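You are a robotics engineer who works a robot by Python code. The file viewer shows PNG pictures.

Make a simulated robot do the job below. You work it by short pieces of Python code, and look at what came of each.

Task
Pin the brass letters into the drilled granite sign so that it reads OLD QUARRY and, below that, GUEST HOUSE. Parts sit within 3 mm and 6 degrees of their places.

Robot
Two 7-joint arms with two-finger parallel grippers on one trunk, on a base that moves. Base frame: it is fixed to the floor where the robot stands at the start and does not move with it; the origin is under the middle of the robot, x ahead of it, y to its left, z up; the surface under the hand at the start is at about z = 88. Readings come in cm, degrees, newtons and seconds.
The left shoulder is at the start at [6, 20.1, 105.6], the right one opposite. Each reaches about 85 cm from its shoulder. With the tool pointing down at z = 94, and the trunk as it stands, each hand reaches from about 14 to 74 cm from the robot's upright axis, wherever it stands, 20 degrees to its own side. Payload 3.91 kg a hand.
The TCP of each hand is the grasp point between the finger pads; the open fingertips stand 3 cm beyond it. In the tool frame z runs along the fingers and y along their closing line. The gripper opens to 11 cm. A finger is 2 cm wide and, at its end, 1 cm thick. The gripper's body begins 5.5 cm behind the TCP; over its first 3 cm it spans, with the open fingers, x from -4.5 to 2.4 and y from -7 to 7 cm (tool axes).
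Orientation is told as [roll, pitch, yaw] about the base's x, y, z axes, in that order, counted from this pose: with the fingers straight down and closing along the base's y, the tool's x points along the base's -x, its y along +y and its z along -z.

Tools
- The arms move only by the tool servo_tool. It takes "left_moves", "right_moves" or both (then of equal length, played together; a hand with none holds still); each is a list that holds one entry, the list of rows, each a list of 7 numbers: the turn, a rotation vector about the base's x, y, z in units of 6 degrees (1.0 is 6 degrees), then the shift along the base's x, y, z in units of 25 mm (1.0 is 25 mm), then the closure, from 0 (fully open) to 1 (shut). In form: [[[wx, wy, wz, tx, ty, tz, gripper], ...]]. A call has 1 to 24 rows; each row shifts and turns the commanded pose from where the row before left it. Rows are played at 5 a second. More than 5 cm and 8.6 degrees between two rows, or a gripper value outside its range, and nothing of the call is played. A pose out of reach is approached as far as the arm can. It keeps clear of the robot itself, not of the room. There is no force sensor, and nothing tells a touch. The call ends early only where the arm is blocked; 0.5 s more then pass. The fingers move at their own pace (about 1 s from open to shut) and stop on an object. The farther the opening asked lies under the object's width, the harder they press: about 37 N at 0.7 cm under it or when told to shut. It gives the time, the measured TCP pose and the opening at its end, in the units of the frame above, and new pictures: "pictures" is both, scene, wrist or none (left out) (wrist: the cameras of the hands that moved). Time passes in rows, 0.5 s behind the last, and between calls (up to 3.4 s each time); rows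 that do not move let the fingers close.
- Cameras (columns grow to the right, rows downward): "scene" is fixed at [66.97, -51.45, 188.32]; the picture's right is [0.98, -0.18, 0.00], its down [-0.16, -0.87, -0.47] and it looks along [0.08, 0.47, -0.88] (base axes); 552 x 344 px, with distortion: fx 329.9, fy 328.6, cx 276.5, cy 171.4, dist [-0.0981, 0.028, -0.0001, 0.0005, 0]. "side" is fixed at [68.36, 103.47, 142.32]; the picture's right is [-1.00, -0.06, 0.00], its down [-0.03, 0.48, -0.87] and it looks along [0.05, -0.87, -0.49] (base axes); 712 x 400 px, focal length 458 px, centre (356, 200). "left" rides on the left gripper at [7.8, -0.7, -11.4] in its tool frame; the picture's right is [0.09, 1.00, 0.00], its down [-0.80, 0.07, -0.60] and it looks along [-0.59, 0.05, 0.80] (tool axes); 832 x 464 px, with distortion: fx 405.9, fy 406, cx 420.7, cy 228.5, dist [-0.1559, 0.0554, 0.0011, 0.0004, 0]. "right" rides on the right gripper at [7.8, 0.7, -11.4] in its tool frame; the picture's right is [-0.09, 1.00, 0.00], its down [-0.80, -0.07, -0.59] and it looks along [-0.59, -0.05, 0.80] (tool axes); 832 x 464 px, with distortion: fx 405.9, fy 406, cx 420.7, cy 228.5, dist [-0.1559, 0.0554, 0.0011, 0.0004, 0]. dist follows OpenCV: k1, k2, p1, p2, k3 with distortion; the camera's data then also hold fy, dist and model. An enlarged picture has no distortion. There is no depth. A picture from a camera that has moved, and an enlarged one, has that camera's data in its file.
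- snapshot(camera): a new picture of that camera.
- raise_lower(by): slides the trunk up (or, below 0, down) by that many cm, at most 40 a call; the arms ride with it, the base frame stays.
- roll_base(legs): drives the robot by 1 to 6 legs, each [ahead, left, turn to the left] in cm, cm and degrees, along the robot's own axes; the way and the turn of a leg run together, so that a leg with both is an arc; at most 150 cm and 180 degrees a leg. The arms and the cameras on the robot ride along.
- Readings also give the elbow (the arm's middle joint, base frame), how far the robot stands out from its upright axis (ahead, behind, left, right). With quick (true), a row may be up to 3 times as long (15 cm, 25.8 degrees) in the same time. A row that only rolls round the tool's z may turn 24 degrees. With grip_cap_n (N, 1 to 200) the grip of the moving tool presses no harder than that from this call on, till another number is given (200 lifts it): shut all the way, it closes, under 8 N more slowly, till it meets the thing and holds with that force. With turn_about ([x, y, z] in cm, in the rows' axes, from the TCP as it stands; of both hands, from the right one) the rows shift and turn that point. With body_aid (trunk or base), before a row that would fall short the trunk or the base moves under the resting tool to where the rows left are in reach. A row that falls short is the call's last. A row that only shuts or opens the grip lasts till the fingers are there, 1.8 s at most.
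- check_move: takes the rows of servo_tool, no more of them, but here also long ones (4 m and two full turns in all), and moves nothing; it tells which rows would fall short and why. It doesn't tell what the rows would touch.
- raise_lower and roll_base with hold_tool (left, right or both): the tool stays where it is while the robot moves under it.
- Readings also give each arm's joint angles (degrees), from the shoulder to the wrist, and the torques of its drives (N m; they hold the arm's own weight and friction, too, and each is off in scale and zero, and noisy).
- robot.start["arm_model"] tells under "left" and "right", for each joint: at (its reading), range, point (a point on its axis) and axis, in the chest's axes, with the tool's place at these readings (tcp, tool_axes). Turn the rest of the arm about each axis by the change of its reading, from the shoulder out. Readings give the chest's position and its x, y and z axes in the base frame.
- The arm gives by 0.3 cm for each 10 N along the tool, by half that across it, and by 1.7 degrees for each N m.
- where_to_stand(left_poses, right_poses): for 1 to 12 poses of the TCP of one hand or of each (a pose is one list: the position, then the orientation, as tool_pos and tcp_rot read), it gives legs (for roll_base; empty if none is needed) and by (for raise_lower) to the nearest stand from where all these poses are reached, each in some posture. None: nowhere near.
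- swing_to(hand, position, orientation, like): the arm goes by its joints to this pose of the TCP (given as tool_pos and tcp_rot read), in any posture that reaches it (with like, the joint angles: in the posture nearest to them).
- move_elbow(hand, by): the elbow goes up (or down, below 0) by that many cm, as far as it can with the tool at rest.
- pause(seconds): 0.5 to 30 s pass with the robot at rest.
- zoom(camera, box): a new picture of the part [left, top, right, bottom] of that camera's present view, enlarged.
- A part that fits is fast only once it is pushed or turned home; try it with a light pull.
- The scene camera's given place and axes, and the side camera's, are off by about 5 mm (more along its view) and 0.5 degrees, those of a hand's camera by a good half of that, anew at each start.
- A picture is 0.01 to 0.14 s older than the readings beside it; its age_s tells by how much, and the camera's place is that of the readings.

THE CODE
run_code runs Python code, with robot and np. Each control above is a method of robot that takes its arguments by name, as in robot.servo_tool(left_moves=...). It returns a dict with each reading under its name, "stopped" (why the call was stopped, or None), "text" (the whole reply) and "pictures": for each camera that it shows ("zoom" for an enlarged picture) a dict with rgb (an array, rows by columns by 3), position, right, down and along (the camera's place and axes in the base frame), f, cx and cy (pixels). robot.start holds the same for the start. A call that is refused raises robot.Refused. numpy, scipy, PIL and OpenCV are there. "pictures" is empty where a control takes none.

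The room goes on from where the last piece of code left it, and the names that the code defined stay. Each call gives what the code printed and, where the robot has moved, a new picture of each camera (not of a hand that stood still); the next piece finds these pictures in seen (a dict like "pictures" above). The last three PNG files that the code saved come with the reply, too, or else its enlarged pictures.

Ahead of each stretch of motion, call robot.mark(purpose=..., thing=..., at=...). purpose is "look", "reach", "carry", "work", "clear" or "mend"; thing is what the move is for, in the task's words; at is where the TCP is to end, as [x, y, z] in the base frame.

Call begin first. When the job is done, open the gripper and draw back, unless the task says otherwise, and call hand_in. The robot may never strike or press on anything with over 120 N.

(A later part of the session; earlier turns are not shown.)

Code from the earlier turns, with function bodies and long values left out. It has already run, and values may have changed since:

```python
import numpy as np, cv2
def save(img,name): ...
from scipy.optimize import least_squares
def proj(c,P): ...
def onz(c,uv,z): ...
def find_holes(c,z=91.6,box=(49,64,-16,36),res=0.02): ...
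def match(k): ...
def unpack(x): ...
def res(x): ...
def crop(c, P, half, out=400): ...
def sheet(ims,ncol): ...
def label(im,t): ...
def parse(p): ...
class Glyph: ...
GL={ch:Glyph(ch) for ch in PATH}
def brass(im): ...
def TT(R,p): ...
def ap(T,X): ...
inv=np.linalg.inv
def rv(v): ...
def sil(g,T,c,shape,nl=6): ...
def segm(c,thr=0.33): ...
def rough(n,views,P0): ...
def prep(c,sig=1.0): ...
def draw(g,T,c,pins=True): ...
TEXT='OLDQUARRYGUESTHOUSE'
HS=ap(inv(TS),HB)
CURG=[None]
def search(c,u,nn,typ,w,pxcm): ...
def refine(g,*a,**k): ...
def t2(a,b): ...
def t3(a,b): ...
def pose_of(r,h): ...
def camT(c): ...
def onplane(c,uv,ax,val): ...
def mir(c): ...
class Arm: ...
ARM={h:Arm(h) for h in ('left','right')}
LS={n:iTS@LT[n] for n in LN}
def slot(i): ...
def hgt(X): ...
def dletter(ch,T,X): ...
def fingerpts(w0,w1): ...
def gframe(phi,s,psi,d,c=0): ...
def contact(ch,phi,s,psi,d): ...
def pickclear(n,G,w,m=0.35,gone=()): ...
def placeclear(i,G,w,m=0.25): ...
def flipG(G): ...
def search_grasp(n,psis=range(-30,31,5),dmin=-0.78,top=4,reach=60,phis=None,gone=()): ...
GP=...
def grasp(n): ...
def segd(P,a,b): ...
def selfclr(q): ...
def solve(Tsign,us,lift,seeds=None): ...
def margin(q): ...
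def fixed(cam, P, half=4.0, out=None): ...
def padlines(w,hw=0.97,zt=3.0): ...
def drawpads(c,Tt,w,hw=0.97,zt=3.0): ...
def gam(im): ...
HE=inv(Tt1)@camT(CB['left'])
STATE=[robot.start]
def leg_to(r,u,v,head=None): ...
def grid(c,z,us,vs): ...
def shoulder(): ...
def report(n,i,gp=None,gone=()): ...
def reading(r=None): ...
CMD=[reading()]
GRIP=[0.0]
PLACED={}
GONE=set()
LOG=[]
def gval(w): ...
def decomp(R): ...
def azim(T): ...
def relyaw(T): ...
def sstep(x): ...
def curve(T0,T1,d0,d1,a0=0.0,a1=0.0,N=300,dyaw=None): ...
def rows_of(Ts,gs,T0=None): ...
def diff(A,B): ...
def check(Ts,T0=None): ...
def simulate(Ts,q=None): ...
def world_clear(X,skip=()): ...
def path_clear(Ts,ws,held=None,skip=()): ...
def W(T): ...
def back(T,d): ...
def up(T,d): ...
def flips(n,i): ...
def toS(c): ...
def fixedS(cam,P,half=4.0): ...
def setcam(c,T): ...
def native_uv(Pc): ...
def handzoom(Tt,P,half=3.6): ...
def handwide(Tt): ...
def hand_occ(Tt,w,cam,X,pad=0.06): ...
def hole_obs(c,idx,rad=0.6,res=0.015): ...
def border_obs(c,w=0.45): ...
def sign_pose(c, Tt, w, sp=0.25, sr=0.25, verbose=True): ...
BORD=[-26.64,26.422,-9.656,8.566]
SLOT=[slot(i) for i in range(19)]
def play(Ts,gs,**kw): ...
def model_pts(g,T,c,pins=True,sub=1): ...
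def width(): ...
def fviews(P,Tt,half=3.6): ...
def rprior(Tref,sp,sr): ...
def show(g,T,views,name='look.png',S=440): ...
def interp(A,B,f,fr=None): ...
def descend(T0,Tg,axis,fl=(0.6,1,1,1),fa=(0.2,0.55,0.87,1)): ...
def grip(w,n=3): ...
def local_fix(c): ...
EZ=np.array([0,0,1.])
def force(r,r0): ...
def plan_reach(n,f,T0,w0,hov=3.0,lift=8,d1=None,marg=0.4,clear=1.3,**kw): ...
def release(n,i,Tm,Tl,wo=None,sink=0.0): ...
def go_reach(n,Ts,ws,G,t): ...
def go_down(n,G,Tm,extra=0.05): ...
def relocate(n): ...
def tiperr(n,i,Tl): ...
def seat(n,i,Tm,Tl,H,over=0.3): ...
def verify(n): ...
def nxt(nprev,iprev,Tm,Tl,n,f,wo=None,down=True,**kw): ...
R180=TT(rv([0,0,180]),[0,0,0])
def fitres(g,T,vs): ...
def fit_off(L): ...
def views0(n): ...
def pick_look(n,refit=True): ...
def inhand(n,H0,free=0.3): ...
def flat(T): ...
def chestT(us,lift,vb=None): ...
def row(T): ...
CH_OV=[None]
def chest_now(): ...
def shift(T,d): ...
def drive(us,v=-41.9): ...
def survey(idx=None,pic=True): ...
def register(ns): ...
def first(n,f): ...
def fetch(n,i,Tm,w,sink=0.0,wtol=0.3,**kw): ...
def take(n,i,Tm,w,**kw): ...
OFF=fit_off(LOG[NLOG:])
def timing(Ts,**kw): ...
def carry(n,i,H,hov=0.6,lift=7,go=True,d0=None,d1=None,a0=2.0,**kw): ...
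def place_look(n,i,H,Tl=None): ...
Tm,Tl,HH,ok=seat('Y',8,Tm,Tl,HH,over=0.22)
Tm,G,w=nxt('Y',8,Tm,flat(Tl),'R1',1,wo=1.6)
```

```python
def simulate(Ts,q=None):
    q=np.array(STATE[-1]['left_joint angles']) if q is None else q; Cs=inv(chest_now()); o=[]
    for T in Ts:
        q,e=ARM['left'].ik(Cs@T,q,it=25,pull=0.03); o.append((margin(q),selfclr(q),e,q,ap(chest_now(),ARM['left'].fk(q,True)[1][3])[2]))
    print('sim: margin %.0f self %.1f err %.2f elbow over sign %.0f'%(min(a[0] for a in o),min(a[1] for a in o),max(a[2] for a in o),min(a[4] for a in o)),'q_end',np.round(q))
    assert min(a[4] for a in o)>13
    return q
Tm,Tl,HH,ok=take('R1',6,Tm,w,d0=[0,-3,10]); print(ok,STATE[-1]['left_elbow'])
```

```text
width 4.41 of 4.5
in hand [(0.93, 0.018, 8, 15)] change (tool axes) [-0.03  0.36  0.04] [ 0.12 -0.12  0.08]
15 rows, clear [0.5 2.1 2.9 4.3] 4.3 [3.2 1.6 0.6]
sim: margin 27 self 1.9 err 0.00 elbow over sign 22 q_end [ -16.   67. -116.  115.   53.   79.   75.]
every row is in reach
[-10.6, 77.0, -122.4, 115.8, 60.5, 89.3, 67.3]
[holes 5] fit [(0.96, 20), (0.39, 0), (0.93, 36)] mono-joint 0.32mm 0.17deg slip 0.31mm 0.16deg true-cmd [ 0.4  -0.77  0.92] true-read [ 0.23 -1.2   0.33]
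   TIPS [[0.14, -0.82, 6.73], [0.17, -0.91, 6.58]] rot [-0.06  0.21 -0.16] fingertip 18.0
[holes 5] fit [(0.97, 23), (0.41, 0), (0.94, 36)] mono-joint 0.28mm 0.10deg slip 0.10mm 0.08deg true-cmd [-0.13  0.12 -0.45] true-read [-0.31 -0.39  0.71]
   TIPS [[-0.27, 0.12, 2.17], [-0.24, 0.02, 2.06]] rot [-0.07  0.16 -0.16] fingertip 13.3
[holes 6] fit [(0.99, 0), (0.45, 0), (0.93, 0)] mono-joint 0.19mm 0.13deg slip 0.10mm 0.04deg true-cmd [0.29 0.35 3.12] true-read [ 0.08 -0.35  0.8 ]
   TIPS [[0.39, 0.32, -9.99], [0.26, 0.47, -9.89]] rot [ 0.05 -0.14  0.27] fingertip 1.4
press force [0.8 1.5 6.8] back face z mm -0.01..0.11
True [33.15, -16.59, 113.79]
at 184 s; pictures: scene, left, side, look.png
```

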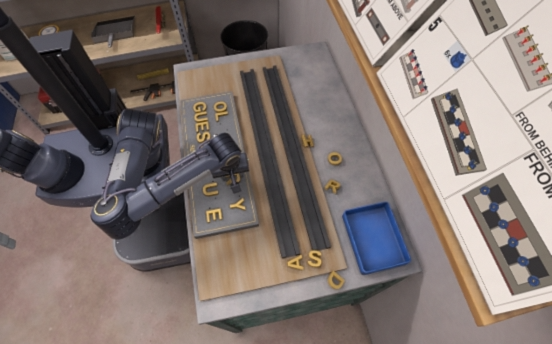

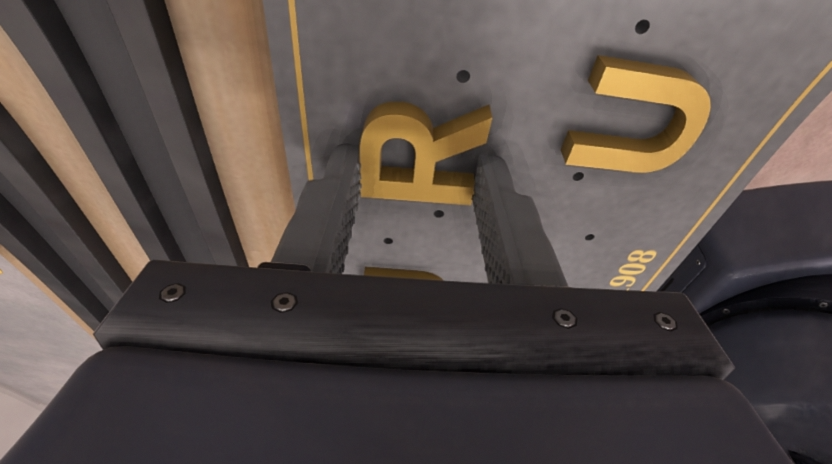

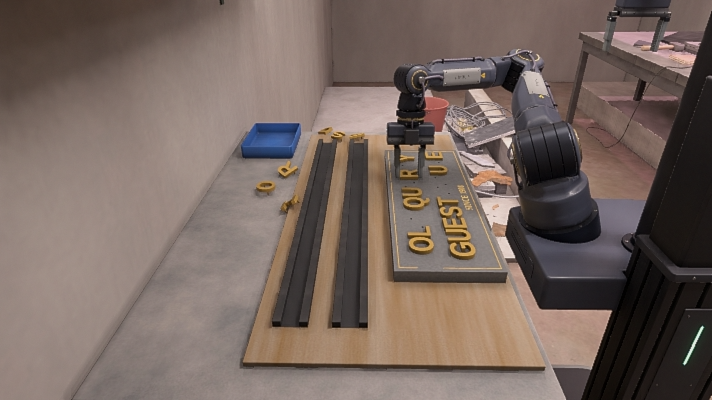

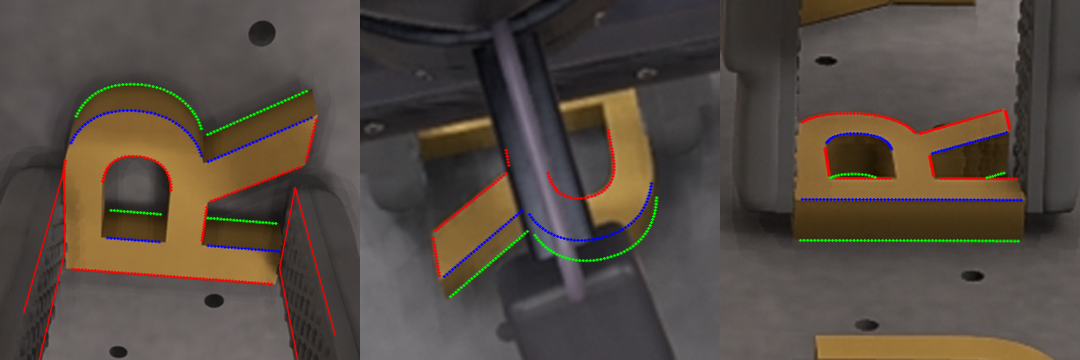

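```python
PLACED[6]=flat(Tl)
GP.update({'R2':(90,-1.0,9,-0.72),'D':(0,-0.45,22,-0.72),'H':(90,1.0,18,-0.72),'O2':(90,0,0,-0.7),'S2':(90,0,0,-0.53)})
for n in ('H','O2','R2','A','S2','D'): verify(n)
save(np.zeros((8,8,3)),'look.png')
US=12; CH_OV[0]=chestT(US,0)
for n,i in [('H',14),('O2',15),('R2',7),('A',5),('S2',17),('D',2)]:
    if n!='A': report(n,i,gone=GONE)
    G_,w_=grasp(n)
    if n=='A': print('A',np.round(pickclear(n,G_,w_,m=0.65),2),placeclear(i,G_,w_,m=0.6))
    for f,g in enumerate((G_,flipG(G_))):
        q=solve(LS[n]@g,US,0); q2=solve(SLOT[i]@g,US,0)
        print('    f',f,'relyaw pick %.0f place %.0f'%(relyaw(LS[n]@g),relyaw(SLOT[i]@g)),*[None if x is None else (np.round(x).astype(int).tolist(),round(float(selfclr(x)),1)) for x in (q,q2)])
CH_OV[0]=None; print(relyaw(Tm))
```

```text
check H [0.59, 0.56] [ 0.1   0.13 -0.15] [-0.16 -0.19 -0.09]
check O2 [0.82, 0.94] [ 0.16  0.03 -0.05] [ 0.06 -0.01 -0.03]
check R2 [0.89, 0.97] [ 0.08  0.07 -0.03] [0.07 0.01 0.03]
check A [0.97, 0.6] [-0.11  0.01  0.08] [ 0.09  0.35 -0.46]
check S2 [0.99, 0.89] [ 0.02 -0.04  0.01] [0.03 0.02 0.09]
check D [0.92, 0.74] [ 0.12  0.07 -0.01] [0.11 0.01 0.02]
H (90, 1.0, 18, -0.72) w 4.50 h 0.70 ov 0.88 edge 0.01 D pick 60.2 (dz 6.9) place 20.2 clr [0.28 9.   7.79] wall f1 10.1 body [7.6, 7.6] {}
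    f 0 relyaw pick 176 place -92 ([87, 44, -29, 45, 10, 87, 169], 4.6) ([92, -21, -1, 144, -28, 39, -70], 4.1)
    f 1 relyaw pick -4 place 88 ([95, 42, -8, 45, -5, 86, -5], 1.9) ([93, -21, 0, 144, -28, 39, 110], 4.1)
O2 (90, 0, 0, -0.7) w 4.63 h 0.70 ov 0.61 edge 0.03 D pick 62.0 (dz 6.9) place 21.0 clr [1.17 9.   8.85] wall f1 8.9 body [8.3, 8.3] {}
    f 0 relyaw pick 82 place -102 ([93, 47, -2, 35, 2, 78, 81], 4.4) ([95, -22, -8, 143, 2, 39, -104], 4.1)
    f 1 relyaw pick -98 place 78 ([93, 47, -1, 35, 2, 78, -98], 4.6) ([96, -22, -8, 143, 3, 39, 75], 4.1)
R2 (90, -1.0, 9, -0.72) w 4.50 h 0.50 ov 0.70 edge 0.20 D pick 61.5 (dz 5.9) place 28.2 clr [0.09 9.   8.64] wall f1 6.5 body [7.5, 7.5] {}
    f 0 relyaw pick -45 place -77 ([90, 46, 4, 38, 9, 86, -46], 2.2) ([74, -9, 0, 129, -20, 45, -59], 4.6)
    f 1 relyaw pick 135 place 103 ([89, 46, 2, 38, 11, 86, 134], 4.6) ([75, -9, 1, 129, -20, 45, 120], 4.6)
A [ 0.25  0.46 26.55] {}
    f 0 relyaw pick 124 place -104 ([42, 38, -10, 62, -10, 81, 129], 4.6) ([96, -8, -10, 128, 6, 41, -109], 4.6)
    f 1 relyaw pick -56 place 76 ([44, 38, -7, 62, -11, 82, -50], 2.8) ([97, -8, -9, 128, 6, 41, 70], 4.6)
S2 (90, 0, 0, -0.53) w 4.63 h 0.50 ov 0.77 edge 0.02 D pick 54.6 (dz 8.3) place 21.4 clr [ 0.07  1.94 25.19] wall f1 19.5 body [8.6, 8.6] {}
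    f 0 relyaw pick 13 place -73 ([51, 33, -5, 66, -10, 65, 18], 3.6) ([72, -20, 3, 142, -10, 40, -62], 4.4)
    f 1 relyaw pick -167 place 107 ([55, 33, 3, 66, -15, 65, -158], 4.6) ([73, -20, 4, 142, -9, 40, 117], 4.4)
D (0, -0.45, 22, -0.72) w 4.01 h 0.60 ov 0.63 edge 0.01 D pick 61.3 (dz 6.6) place 30.2 clr [ 0.18  5.73 15.65] wall f1 18.9 body [4.8, 4.8] {}
    f 0 relyaw pick 166 place 127 ([52, 49, -8, 39, 6, 73, 165], 4.6) ([114, 6, -37, 125, 62, 46, 75], 4.6)
    f 1 relyaw pick -14 place -53 ([55, 48, 0, 39, -1, 73, -13], 3.1) ([115, 6, -37, 125, 62, 46, -105], 4.6)
128.68105010451717
at 184 s; pictures: look.png
```

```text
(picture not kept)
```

```python
G,w=grasp('O2'); DX=12-shoulder()[0]; Tp=shift(back(LS['O2']@G,3),[-DX,-8,5.5])
wo=width()+0.65
Ts=timing(curve(Tm,Tp,[0,0,10],[0,-4,0],2.0,0)); print(len(Ts),path_clear(Ts,wo)); simulate(Ts); t=check(Ts); print(t); assert 'every row' in t
print('drive clear',path_clear([shift(Tp,[x,0,0]) for x in range(0,20,2)],5.4).min())
release('R1',6,Tm,flat(Tl),wo,sink=0.02)
robot.mark(purpose='reach',thing='brass letter O',at=W(LS['O2']@G))
r=play(Ts,[gval(wo)]*3+[gval(w+0.8)]*(len(Ts)-3)); print(r['left_elbow'],r['left_joint angles'])
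r=drive(12); print(r['left_elbow'])
```

```text
12 [0.5 2.9 4.9 6.  6.9 7.8 8.1 7.9 7.6 7.4 7.2 7.2]
sim: margin 23 self 2.7 err 0.00 elbow over sign 24 q_end [ 57.  44. -84.  61.  57.  89.  54.]
every row is in reach
drive clear 6.4
[62.56, 3.12, 119.38] [56.2, 48.4, -92.7, 62.4, 64.6, 93.4, 51.5]
leg [18.74  0.02] heading off -0.21
None {} shoulder [ 12.15 -21.84  14.06] [15.19, 2.77, -88.2]
[63.54, -15.32, 119.58]
at 189 s; pictures: scene, right, left, side
```

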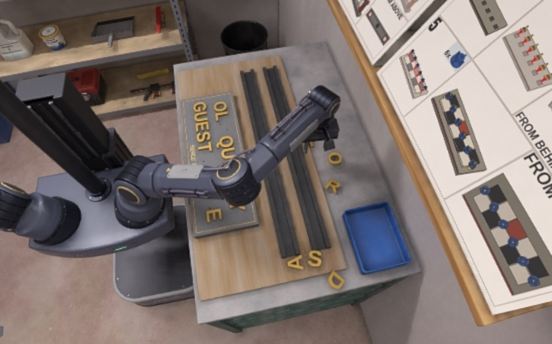

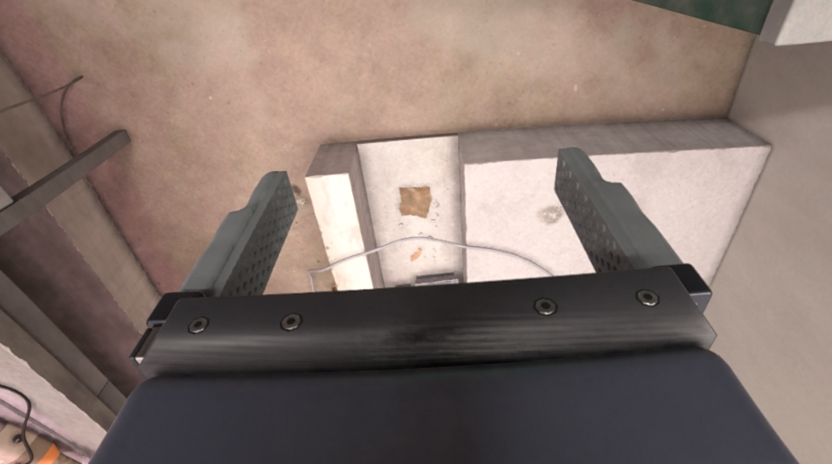

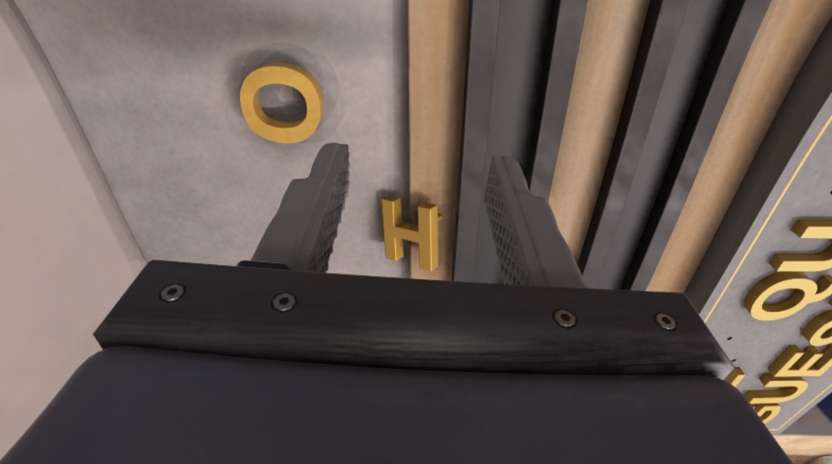

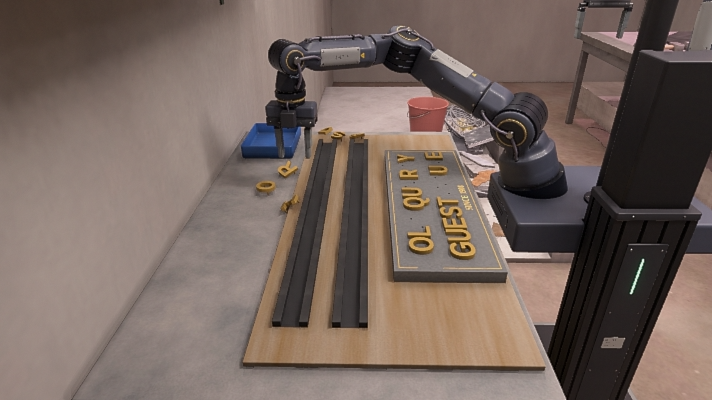

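```python
robot.mark(purpose='reach',thing='brass letter O',at=W(LS['O2']@G))
r=robot.move_elbow(hand='left',by=11); STATE.append(r); print(r['stopped'],r['left_elbow'],r['left_joint angles'])
d=register(['O2']); OFF=TT(np.eye(3),d*0.6)@OFF; CMD[0]=shift(reading(),d*0.4); NLOG=len(LOG)
Tr=reading()
for nm,T in (('as is',LS['O2']),('turned',LS['O2']@R180)):
    hv=crop(handzoom(Tr,T[:3,3],3.6),T[:3,3]-[0,0,.4],3.4,600); hv['occ']=(Tr,width())
    T2,_,_,st=refine(GL['O'],T,[hv],ws=(.3,.2,.12,.08,.06,.05)); print(nm,st,fitres(GL['O'],T2,[hv]))
Tm,G,w=first('O2',0)
```

```text
None [59.46, -5.83, 128.76] [74.7, 26.3, -33.2, 62.2, 19.2, 75.5, 71.3]
O2 0.93 [-1.9  0.8  0.8] [ 0.12 -0.04 -0.17]
as is [(0.95, 0.015, 0, 0)] [0.025]
turned [(0.95, 0.064, 0, 0)] [0.077]
check O2 [0.83, 0.94] [ 0.16  0.03 -0.03] [ 0.06 -0.06  0.03]
[6.8 6.3 4.9 3.3 2.3]
sim: margin 30 self 4.0 err 0.00 elbow over sign 27 q_end [ 85.  47. -30.  32.  26.  84.  75.]
every row is in reach
hand view [(0.88, 0.019, 1, 0)] true-reading [ 0.7  -2.14 -0.86] [ 0.04 -0.    0.01] true-cmd [-0.16 -0.47 -0.42]
clear [1.7 0.7 0.4 0.4]
hand view [(0.89, 0.018, 7, 2)] true-reading [ 0.5  -1.85 -0.35] [ 0.02 -0.03 -0.  ] true-cmd [-0.06 -0.52  0.19]
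tool minus grasp, tool axes mm [-0.01  0.52 -0.19] clear [0.3]
at 194 s; pictures: scene, left, side, look.png
```

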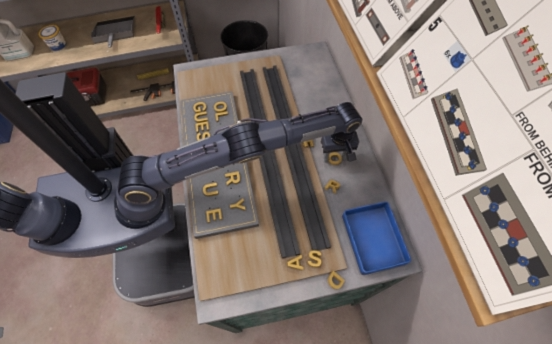

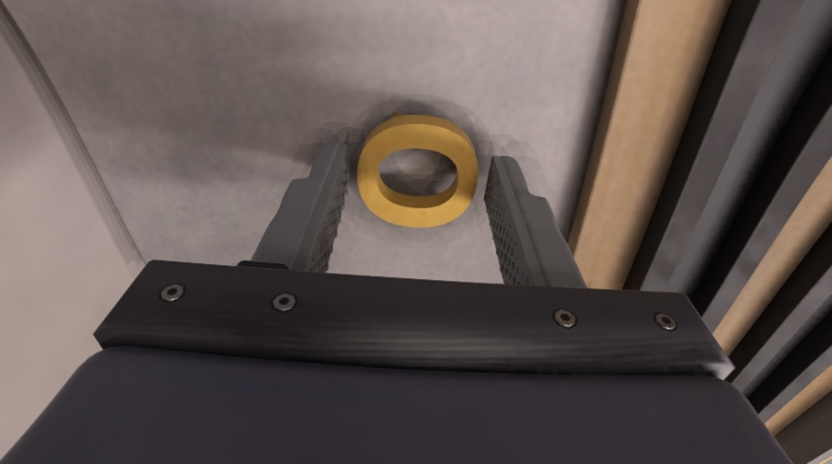

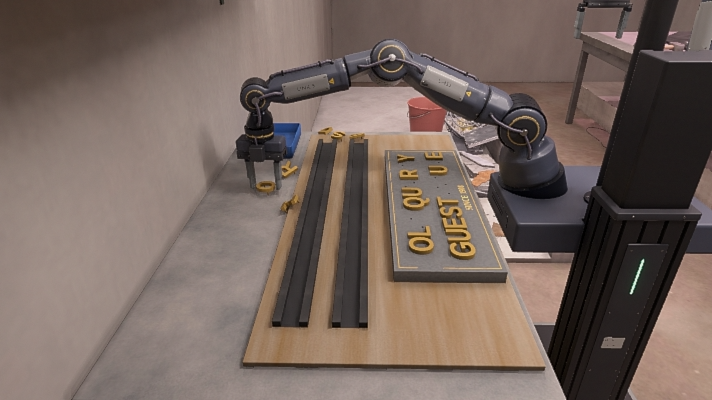

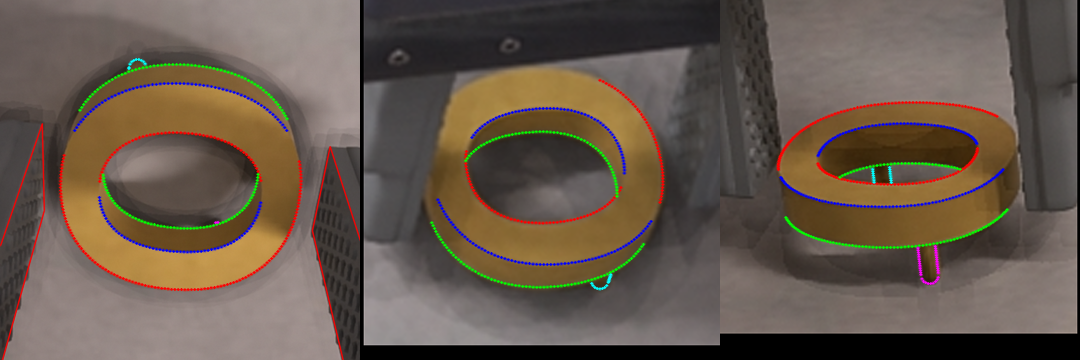

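```python
OFF=TT(np.eye(3),[0.05,-0.15,-0.04])@OFF
Tm,Tl,HH,ok=take('O2',15,Tm,w,d0=[0,-3,10]); print(ok,STATE[-1]['left_elbow'])
```

```text
width 4.55 of 4.63
in hand [(0.88, 0.021, 9, 1)] change (tool axes) [-0.02  0.46 -0.02] [-0.3  -0.09 -0.32]
24 rows, clear [1.7 3.6 4.6 4.8] 3.3 [2.7 1.6 0.6]
sim: margin 34 self 3.4 err 0.00 elbow over sign 28 q_end [ 63. -31. -30. 141. -19.  47. -81.]
every row is in reach
[66.0, -30.4, -28.0, 140.8, -17.2, 47.8, -83.5]
[holes 3] fit [(0.9, 5), (0.71, 10), (0.91, 35)] mono-joint 0.14mm 0.67deg slip 0.10mm 0.45deg true-cmd [-1.05 -1.47  0.62] true-read [-0.04  0.2  -0.79]
   TIPS [[-1.1, -1.98, 6.68], [-1.36, -1.59, 6.38]] rot [-0.39  0.26  0.66] fingertip 18.4
[holes 4] fit [(0.91, 5), (0.7, 5), (0.89, 35)] mono-joint 0.12mm 0.27deg slip 0.05mm 0.45deg true-cmd [ 1.43  0.79 -0.19] true-read [-0.12  0.85  1.  ]
   TIPS [[1.53, 0.98, 2.29], [1.69, 0.6, 2.42]] rot [-0.06 -0.25 -0.57] fingertip 14.4
[holes 3] fit [(0.9, 3), (0.72, 2), (0.9, 35)] mono-joint 0.08mm 0.27deg slip 0.06mm 0.08deg true-cmd [ 0.66  0.73 -0.37] true-read [1.72 0.76 0.98]
   TIPS [[0.47, 0.72, 1.43], [0.45, 0.67, 1.32]] rot [ 0.03  0.19 -0.05] fingertip 13.5
[holes 3] fit [(0.95, 0), (0.82, 0), (0.98, 0)] mono-joint 0.04mm 0.08deg slip 0.10mm 0.33deg true-cmd [-0.45 -0.47  2.94] true-read [0.58 1.59 0.54]
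   TIPS [[-0.29, -0.28, -10.0], [-0.36, -0.25, -9.94]] rot [ 0.05 -0.07  0.1 ] fingertip 2.0
press force [ 0.2 -0.3  8.2] back face z mm -0.01..0.06
True [32.6, 3.51, 138.84]
at 204 s; pictures: scene, left, side, look.png
```

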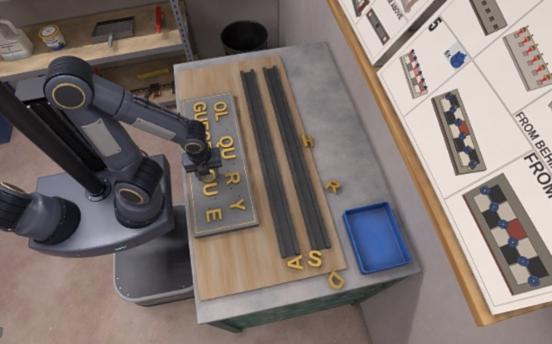

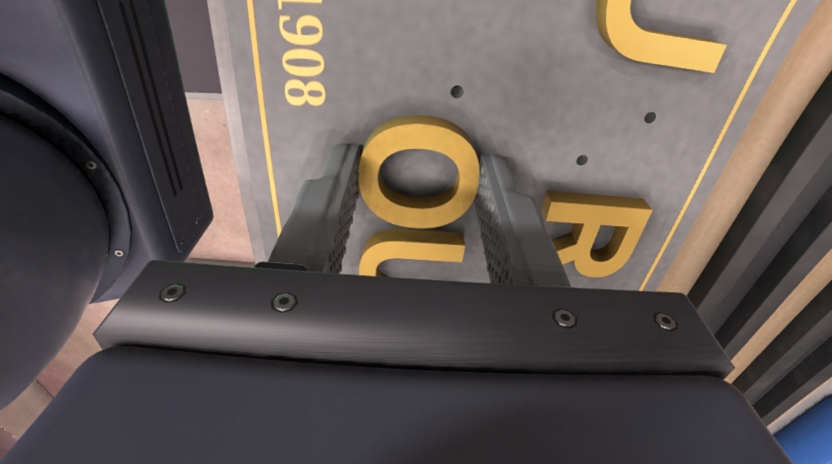

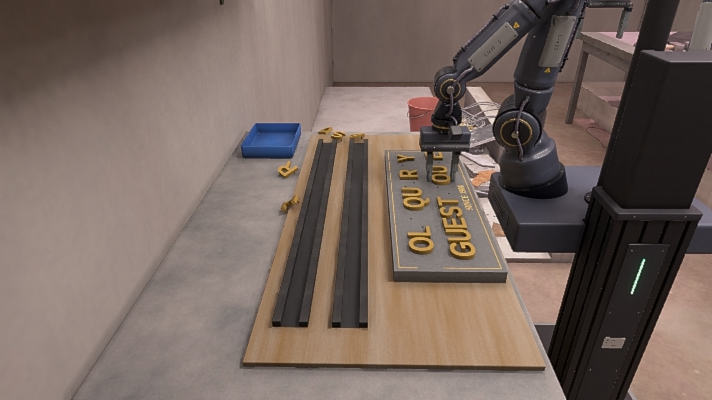

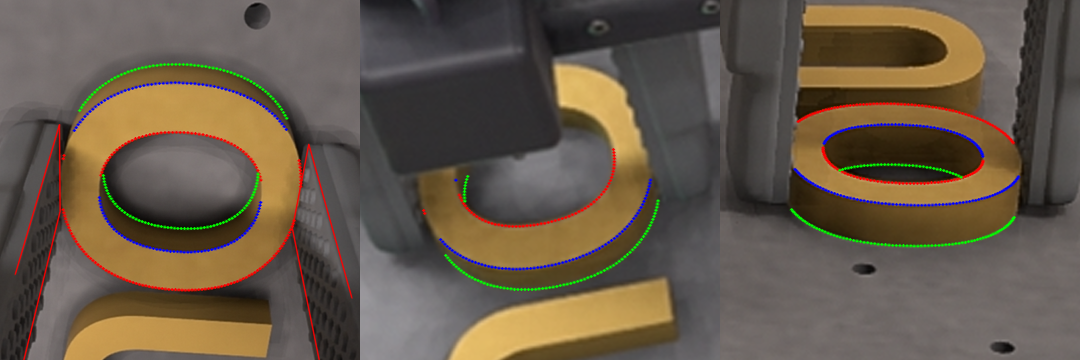

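```python
def seat(n,i,Tm,Tl,H,over=0.3):
    for it in range(3):
        e,z=tiperr(n,i,Tl); tilt=np.degrees(np.arccos(Tl[2,2]))
        if e<(0.095,0.11,0.11)[it] and tilt<1.6: break
        if it==2: print('NOT ALIGNED'); return Tm,Tl,H,False
        CMD[0]=Tm; Tg=up(SLOT[i],1.0+(0.25 if it==0 else 0.17))@inv(H)
        Tg=interp(up(Tm,Tg[2,3]-Tm[2,3]),Tg,0.78 if tilt<1.6 else 0.95)
        play(descend(Tm,Tg,EZ,fl=(0.75,1),fa=(0.5,1)),GRIP[0]); Tm,Tl,H=place_look(n,i,H)
    CMD[0]=Tm; Tg=up(SLOT[i],-over)@inv(H); Tg=interp(up(Tm,Tg[2,3]-Tm[2,3]),Tg,0.7); D=Tm[2,3]-Tg[2,3]; z=tiperr(n,i,Tl)[1]
    ds=[z*0.6,z+0.2,z+0.6,z+1.0,D] if z>0.35 else [z*0.7,z+0.3,z+0.85,D]
    r0=STATE[-1]; robot.mark(purpose='work',thing='brass letter '+n[0],at=W(SLOT[i]@inv(H)))
    r=play(descend(Tm,Tg,EZ,fl=[1]*len(ds),fa=[d/D for d in ds]),GRIP[0])
    Tm,Tl,H=place_look(n,i,H); g=GL[n[0]]; zb=ap(Tl,np.c_[g.P,np.full(len(g.P),-.9)])[:,2]
    print('press force',force(r,r0),'back face z mm %.2f..%.2f'%(zb.min()*10,zb.max()*10))
    return Tm,Tl,H,bool(zb.max()<0.12)
OFF=fit_off(LOG[NLOG:])
Tm,G,w=nxt('O2',15,Tm,flat(Tl),'R2',0)
```

```text
OFF [-0.043  0.22  -0.138 -0.079  0.062  0.104] rms [0.65 0.75 0.61 0.07 0.05 0.07]
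check R2 [0.88, 0.97] [ 0.07  0.07 -0.03] [0.07 0.02 0.04]
R2 14 rows, clear [0.6 2.9 4.7 5.6] 6.3 [5.2 3.3 2.3]
sim: margin 18 self 1.5 err 0.00 elbow over sign 26 q_end [ 81.  49. -32.  31.  38.  95. -53.]
every row is in reach
[80.7, 46.5, -29.2, 34.3, 35.0, 93.7, -53.5] elbow z 119.04 chest z 105.52
hand view [(0.98, 0.018, 0, 0)] true-reading [-0.37  0.84 -0.97] [ 0.03  0.01 -0.05] true-cmd [-1.23 -0.11  0.5 ]
clear [1.8 0.8 0.4 0. ]
hand view [(0.99, 0.021, 0, 0)] true-reading [0.87 0.64 1.22] [ 0.15 -0.01 -0.04] true-cmd [0.22 0.15 0.88]
tool minus grasp, tool axes mm [-0.29 -0.28 -0.33] clear [0.1]
at 210 s; pictures: scene, left, side, look.png
```

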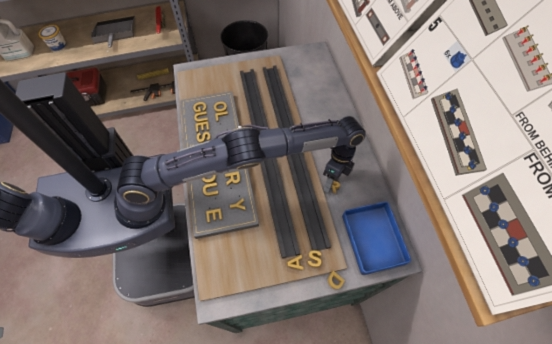

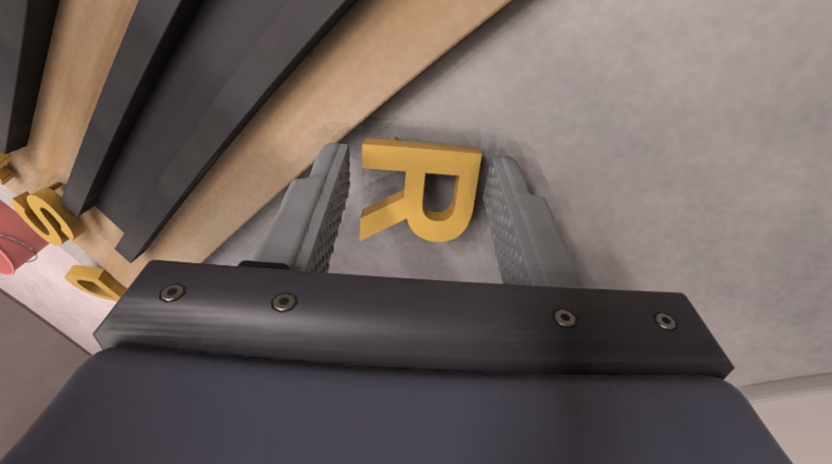

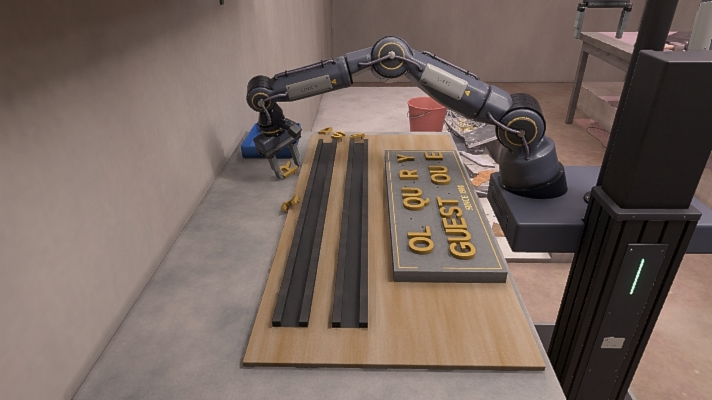

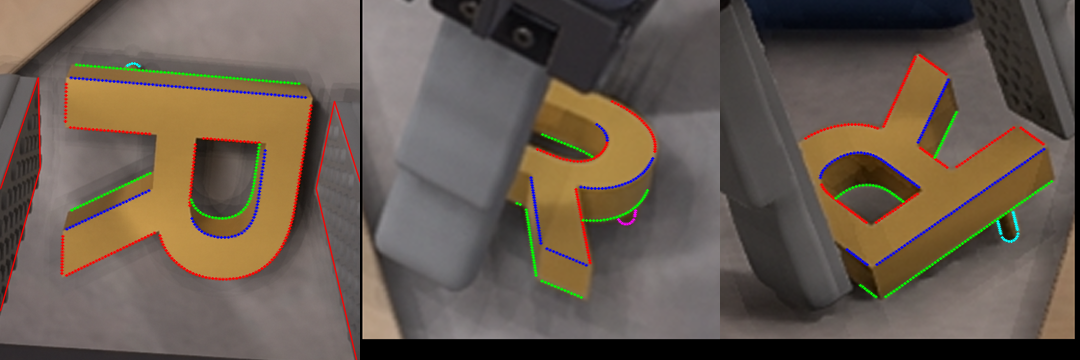

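```python
Tm,Tl,HH,ok=take('R2',7,Tm,w,sink=0.03,d0=[0,-3,10]); print(ok,STATE[-1]['left_elbow'])
```

```text
width 4.42 of 4.5
in hand [(0.98, 0.018, 0, 0)] change (tool axes) [ 0.01 -0.39 -0.01] [ 0.03 -0.03 -0.11]
12 rows, clear [1.1 2.1 3.2 4.6] 4.4 [2.7 1.6 0.6]
sim: margin 25 self 2.2 err 0.00 elbow over sign 28 q_end [ 44. -13. -25. 128. -27.  51. -53.]
every row is in reach
[47.1, -13.0, -22.4, 128.1, -26.7, 51.0, -53.3]
[holes 2] fit [(0.98, 2), (0.66, 2), (0.91, 36)] mono-joint 0.23mm 0.23deg slip 0.16mm 0.17deg true-cmd [ 0.98 -0.21 -1.73] true-read [ 1.44  0.46 -0.35]
   TIPS [[0.79, -0.13, 4.12], [0.79, -0.15, 4.09]] rot [ 0.19  0.17 -0.04] fingertip 15.9
[holes 2] fit [(0.99, 0), (0.78, 0), (0.8, 0)] mono-joint 0.15mm 0.03deg slip 0.07mm 0.08deg true-cmd [-0.38 -0.43  2.98] true-read [ 1.31 -0.69 -0.19]
   TIPS [[0.01, -0.48, -9.98], [0.01, -0.49, -9.89]] rot [-0.02 -0.16 -0.02] fingertip 1.9
press force [ 0.1 -1.  12. ] back face z mm 0.00..0.13
True [42.29, 2.09, 138.37]
at 216 s; pictures: scene, left, side, look.png
```

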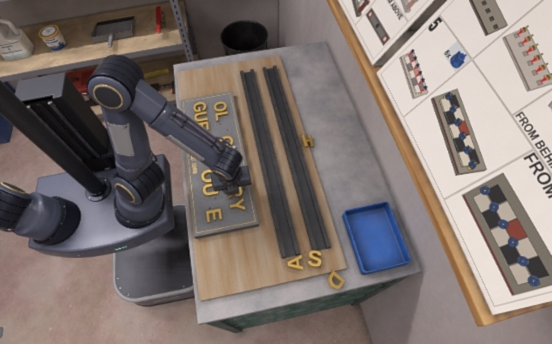

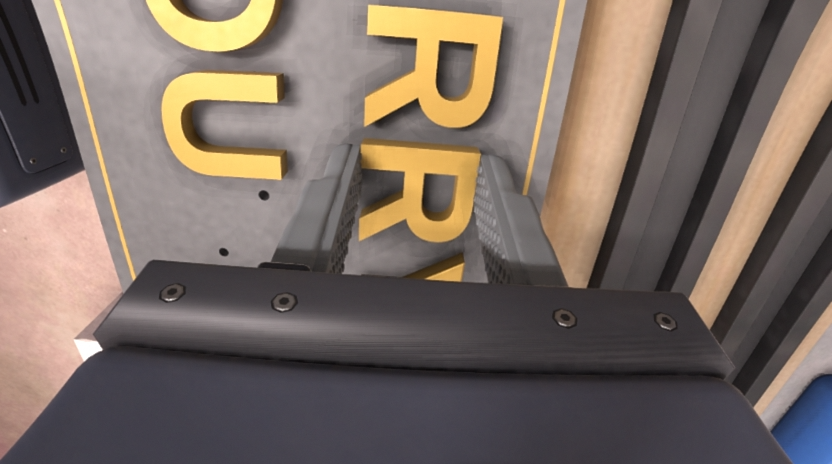

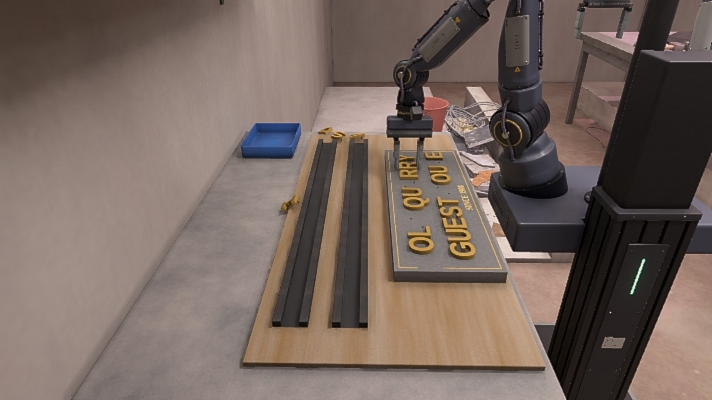

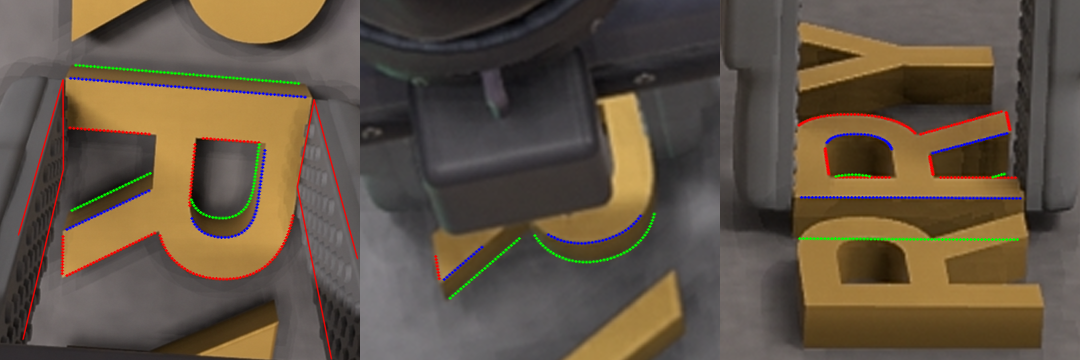

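```python
Tm,G,w=nxt('R2',7,Tm,flat(Tl),'S2',0,down=False)
Tm=go_down('S2',G,Tm,extra=0.03)
```

```text
check S2 [0.97, 0.89] [ 0.02 -0.04  0.  ] [0.04 0.02 0.08]
S2 13 rows, clear [0.6 2.9 5.1 6.2] 7.0 [5.4 3.5 2.5]
sim: margin 43 self 3.0 err 0.00 elbow over sign 37 q_end [ 44.  32. -15.  64.  -3.  69.  14.]
every row is in reach
[43.8, 30.4, -16.0, 65.5, -2.9, 67.9, 13.9] elbow z 129.08 chest z 105.41
hand view [(0.97, 0.022, 11, 6)] true-reading [0.5  0.1  0.09] [ 0.03  0.06 -0.1 ] true-cmd [-1.59  0.8  -0.42]
clear [1.9 0.9 0.4 0. ]
hand view [(0.97, 0.018, 14, 9)] true-reading [0.42 0.73 0.74] [ 0.06  0.04 -0.01] true-cmd [ 0.46 -0.07  0.83]
tool minus grasp, tool axes mm [-0.1  -0.46 -0.53] clear [0.1]
at 221 s; pictures: scene, left, side, look.png
```

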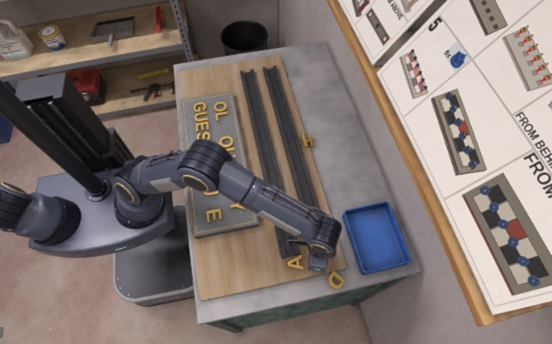

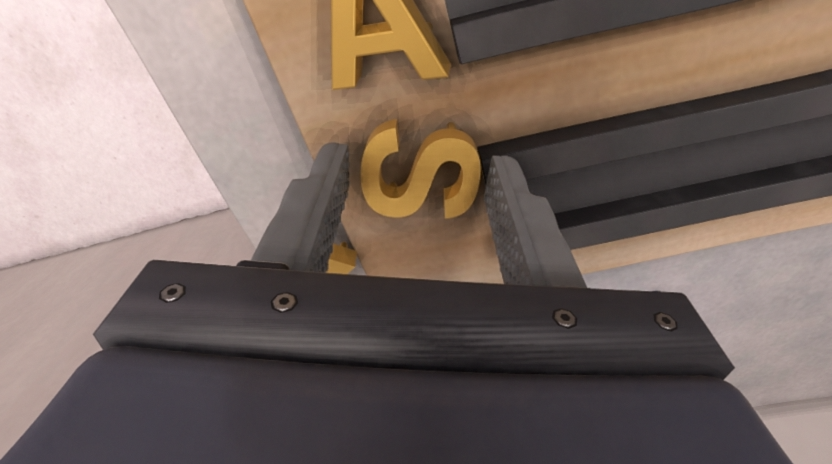

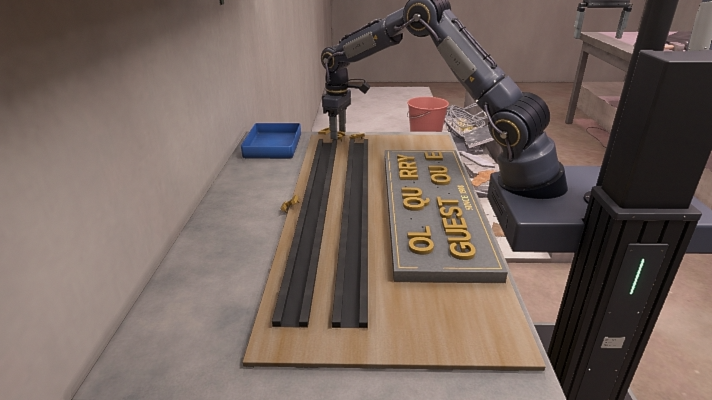

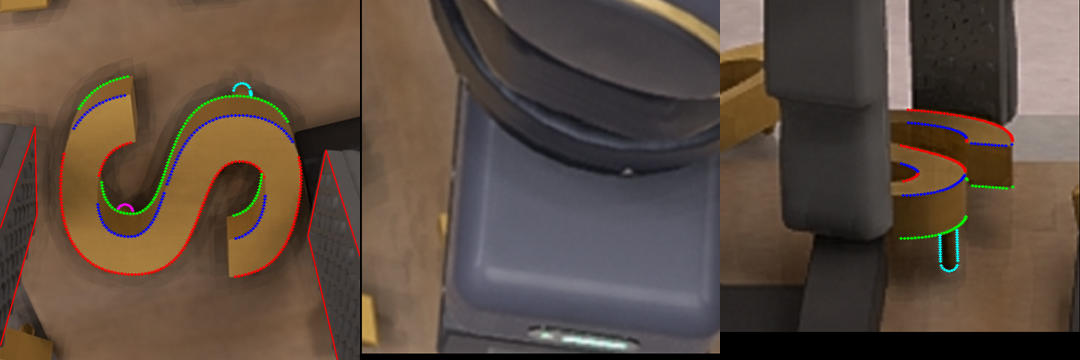

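```python
Tm,Tl,HH,ok=take('S2',17,Tm,w,sink=0.03,d0=[1.5,0,12]); print(ok,STATE[-1]['left_elbow'])
```

```text
width 4.52 of 4.63
in hand [(0.96, 0.022, 13, 9)] change (tool axes) [ 0.35 -0.74 -0.32] [-0.42 -0.37  0.18]
13 rows, clear [1.  2.9 5.2 6.1] 4.0 [2.6 1.3 0.6]
sim: margin 46 self 3.2 err 0.00 elbow over sign 36 q_end [ 39. -26. -20. 140. -25.  50. -44.]
every row is in reach
[38.4, -26.5, -19.8, 140.2, -25.2, 50.5, -43.6]
[holes 1] fit [(0.72, 15), (0.74, 4), (0.85, 69)] mono-joint 0.32mm 0.10deg slip 0.30mm 0.15deg true-cmd [ 0.59 -1.23 -0.04] true-read [ 0.58  0.74 -0.1 ]
   TIPS [[0.89, -0.99, 5.67], [0.79, -1.09, 5.68]] rot [ 0.31 -0.25 -0.24] fingertip 19.3
[holes 1] fit [(0.76, 15), (0.71, 2), (0.86, 69)] mono-joint 0.21mm 0.39deg slip 0.17mm 0.33deg true-cmd [0.51 0.16 0.37] true-read [ 1.22 -0.32  0.39]
   TIPS [[0.74, 0.03, 2.9], [0.75, 0.07, 3.03]] rot [ 0.17 -0.38  0.04] fingertip 16.4
[holes 0] fit [(0.89, 0), (0.21, 0), (0.72, 0)] mono-joint 0.48mm 0.34deg slip 0.52mm 0.25deg true-cmd [-1.34  0.17  3.06] true-read [ 0.    0.71 -0.32]
   TIPS [[-1.46, -0.01, -9.45], [-1.42, 0.08, -9.41]] rot [-0.13  0.01  0.14] fingertip 3.2
press force [0.8 0.4 3.8] back face z mm 0.52..0.62
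True [38.51, 7.45, 137.72]
at 227 s; pictures: scene, left, side, look.png
```

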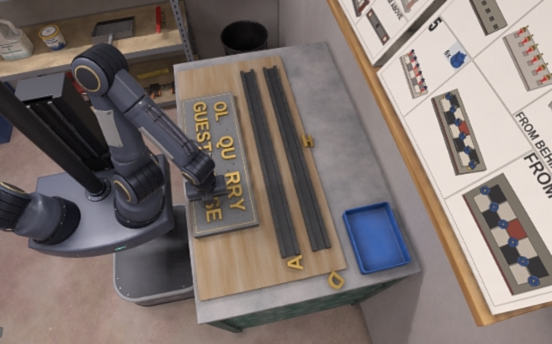

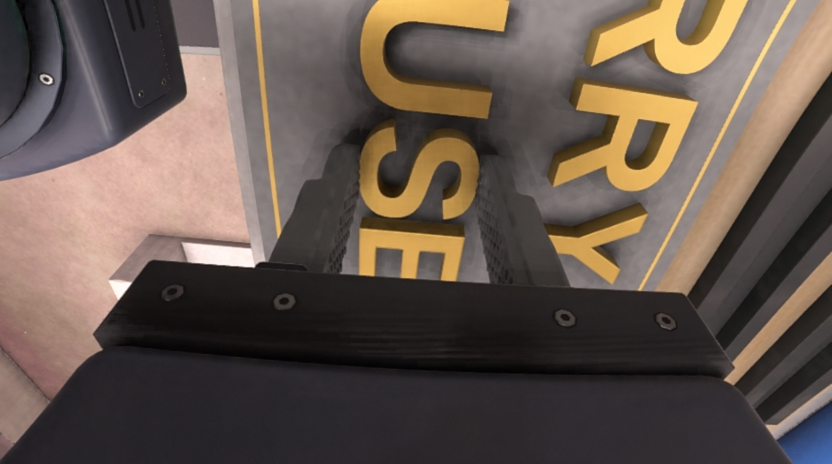

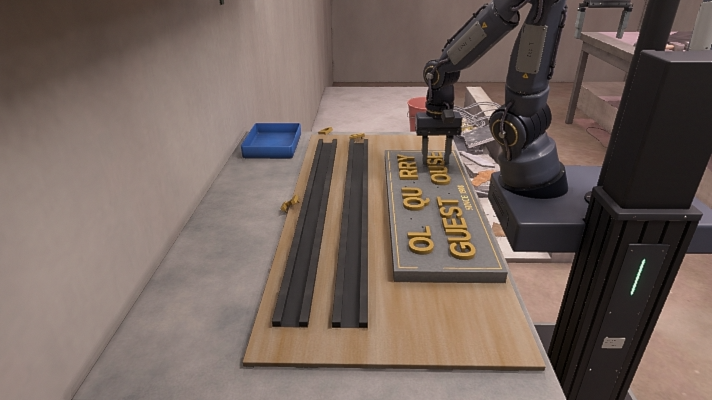

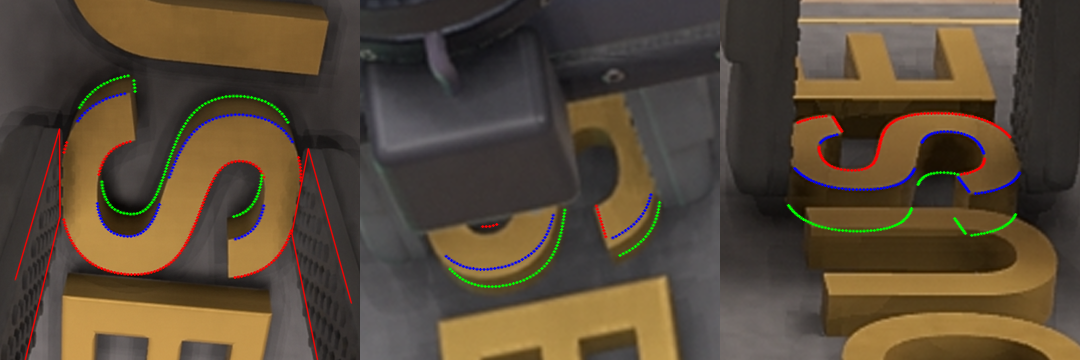

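```python
survey([i for i in sorted(PLACED) if i in (0,1,3,4,9,10,11,12,13)],pic=False)
def sign_pose(c,Tt,w,sp=0.25,sr=0.25,verbose=True):
    T0=Tt.copy(); idx=[j for j in range(38) if j//2 not in PLACED]; prep(c)
    for it,lw in enumerate((0.3,0.2,0.12,0.08)):
        cc=setcam(c,Tt@HE); cc['occ']=(Tt,w+0.2); ho=hole_obs(cc,idx,rad=0.75 if it==0 else 0.42); I,buv,Q=border_obs(cc,0.6 if it==0 else 0.35)
        hi=np.array([h[0] for h in ho],int); huv=np.array([h[1] for h in ho]).reshape(-1,2)
        XL=[];TG=[];NN=[];PX=[]
        for i,TL in PLACED.items():
            dd=(TL[:3,3]-cc['p'])@cc['R'][:,2]
            if dd<6 or dd>24: continue
            uv=proj(cc,TL[:3,3])
            if not(-100<uv[0]<c['rgb'].shape[1]+100 and -100<uv[1]<c['rgb'].shape[0]): continue
            g=GL[TEXT[i]]; CURG[0]=g; X,u,nn,typ=model_pts(g,TL,cc,False,3)
            if len(X)<5: continue
            px=cc['f']/dd; d,wt=search(cc,u,nn,typ,lw*px,px); k=(wt>0.6)&(typ!=2)
            XL.append(ap(TL,X[k]));TG.append(u[k]+d[k,None]*nn[k]);NN.append(nn[k]);PX.append(np.full(k.sum(),px))
        nl=sum(map(len,XL))
        if nl: XL,TG,NN,PX=map(np.concatenate,(XL,TG,NN,PX))
        def f(x):
            T=TT(rv(x[3:])@T0[:3,:3],T0[:3,3]+x[:3]); k=setcam(c,T@HE)
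            r1=(onz(k,huv,0)-HS[hi])[:,:2].ravel()/0.008 if len(hi) else []
            B=onz(k,buv,0); r2=(np.where(I<2,B[:,0],B[:,1])-np.array(BORD)[I])/0.025 if len(I) else []
            r3=((proj(k,XL)-TG)*NN).sum(1)/PX/0.15 if nl else []
            return np.r_[r1,r2,r3,x[:3]/sp,x[3:]/sr]
        s=least_squares(f,np.zeros(6),loss='soft_l1'); Tt=TT(rv(s.x[3:])@T0[:3,:3],T0[:3,3]+s.x[:3])
    return Tt,hi,huv
Tm,Tl,HH=place_look('S2',17,HH)
```

```text
0 O [0.59, 0.96] [-0.11 -0.44  0.  ] [-0.   -0.04 -0.02]
1 L [0.5, 0.69] [-0.36  0.03  0.21] [ 0.11 -0.22 -0.28]
3 Q [0.63, 0.96] [ 0.29 -0.35 -0.03] [-0.07 -0.05 -0.01]
4 U [0.69, 0.85] [0.35 0.09 0.01] [-0.02  0.02 -0.12]
9 G [0.53, 0.94] [0.44 0.04 0.02] [-0.03 -0.11 -0.12]
10 U [0.67, 0.85] [ 0.1  -0.39 -0.05] [-0.02 -0.13  0.27]
11 E [1.0, 0.64] [0.14 0.13 0.2 ] [-0.   -0.3  -0.19]
Traceback (most recent call last):
  File "code15", line 50, in refine
    CURG[0]=g; return _refine(g,*a,**k)
                      ~~~~~~~^^^^^^^^^^
  File "code13", line 70, in refine
    d,wt=search(c,u,nn,typ,w*pxcm,pxcm); k=wt>0
         ~~~~~~^^^^^^^^^^^^^^^^^^^^^^^^
  File "code15", line 45, in search
    d,wt=_search(c,u,nn,typ,w,pxcm)
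         ~~~~~~~^^^^^^^^^^^^^^^^^^^
  File "code13", line 40, in search
    pr=pr+cv2.remap(c['sm'],q[...,0],q[...,1],cv2.INTER_LINEAR,borderMode=cv2.BORDER_REPLICATE)/3
          ~~~~~~~~~^^^^^^^^^^^^^^^^^^^^^^^^^^^^^^^^^^^^^^^^^^^^^^^^^^^^^^^^^^^^^^^^^^^^^^^^^^^^
cv2.error: OpenCV(4.12.0) /io/opencv/modules/imgproc/src/imgwarp.cpp:1703: error: (-215:Assertion failed) !_map1.empty() in function 'remap'
at 227 s; pictures: 1058_zoom.png, 1059_zoom.png, 1060_zoom.png
```

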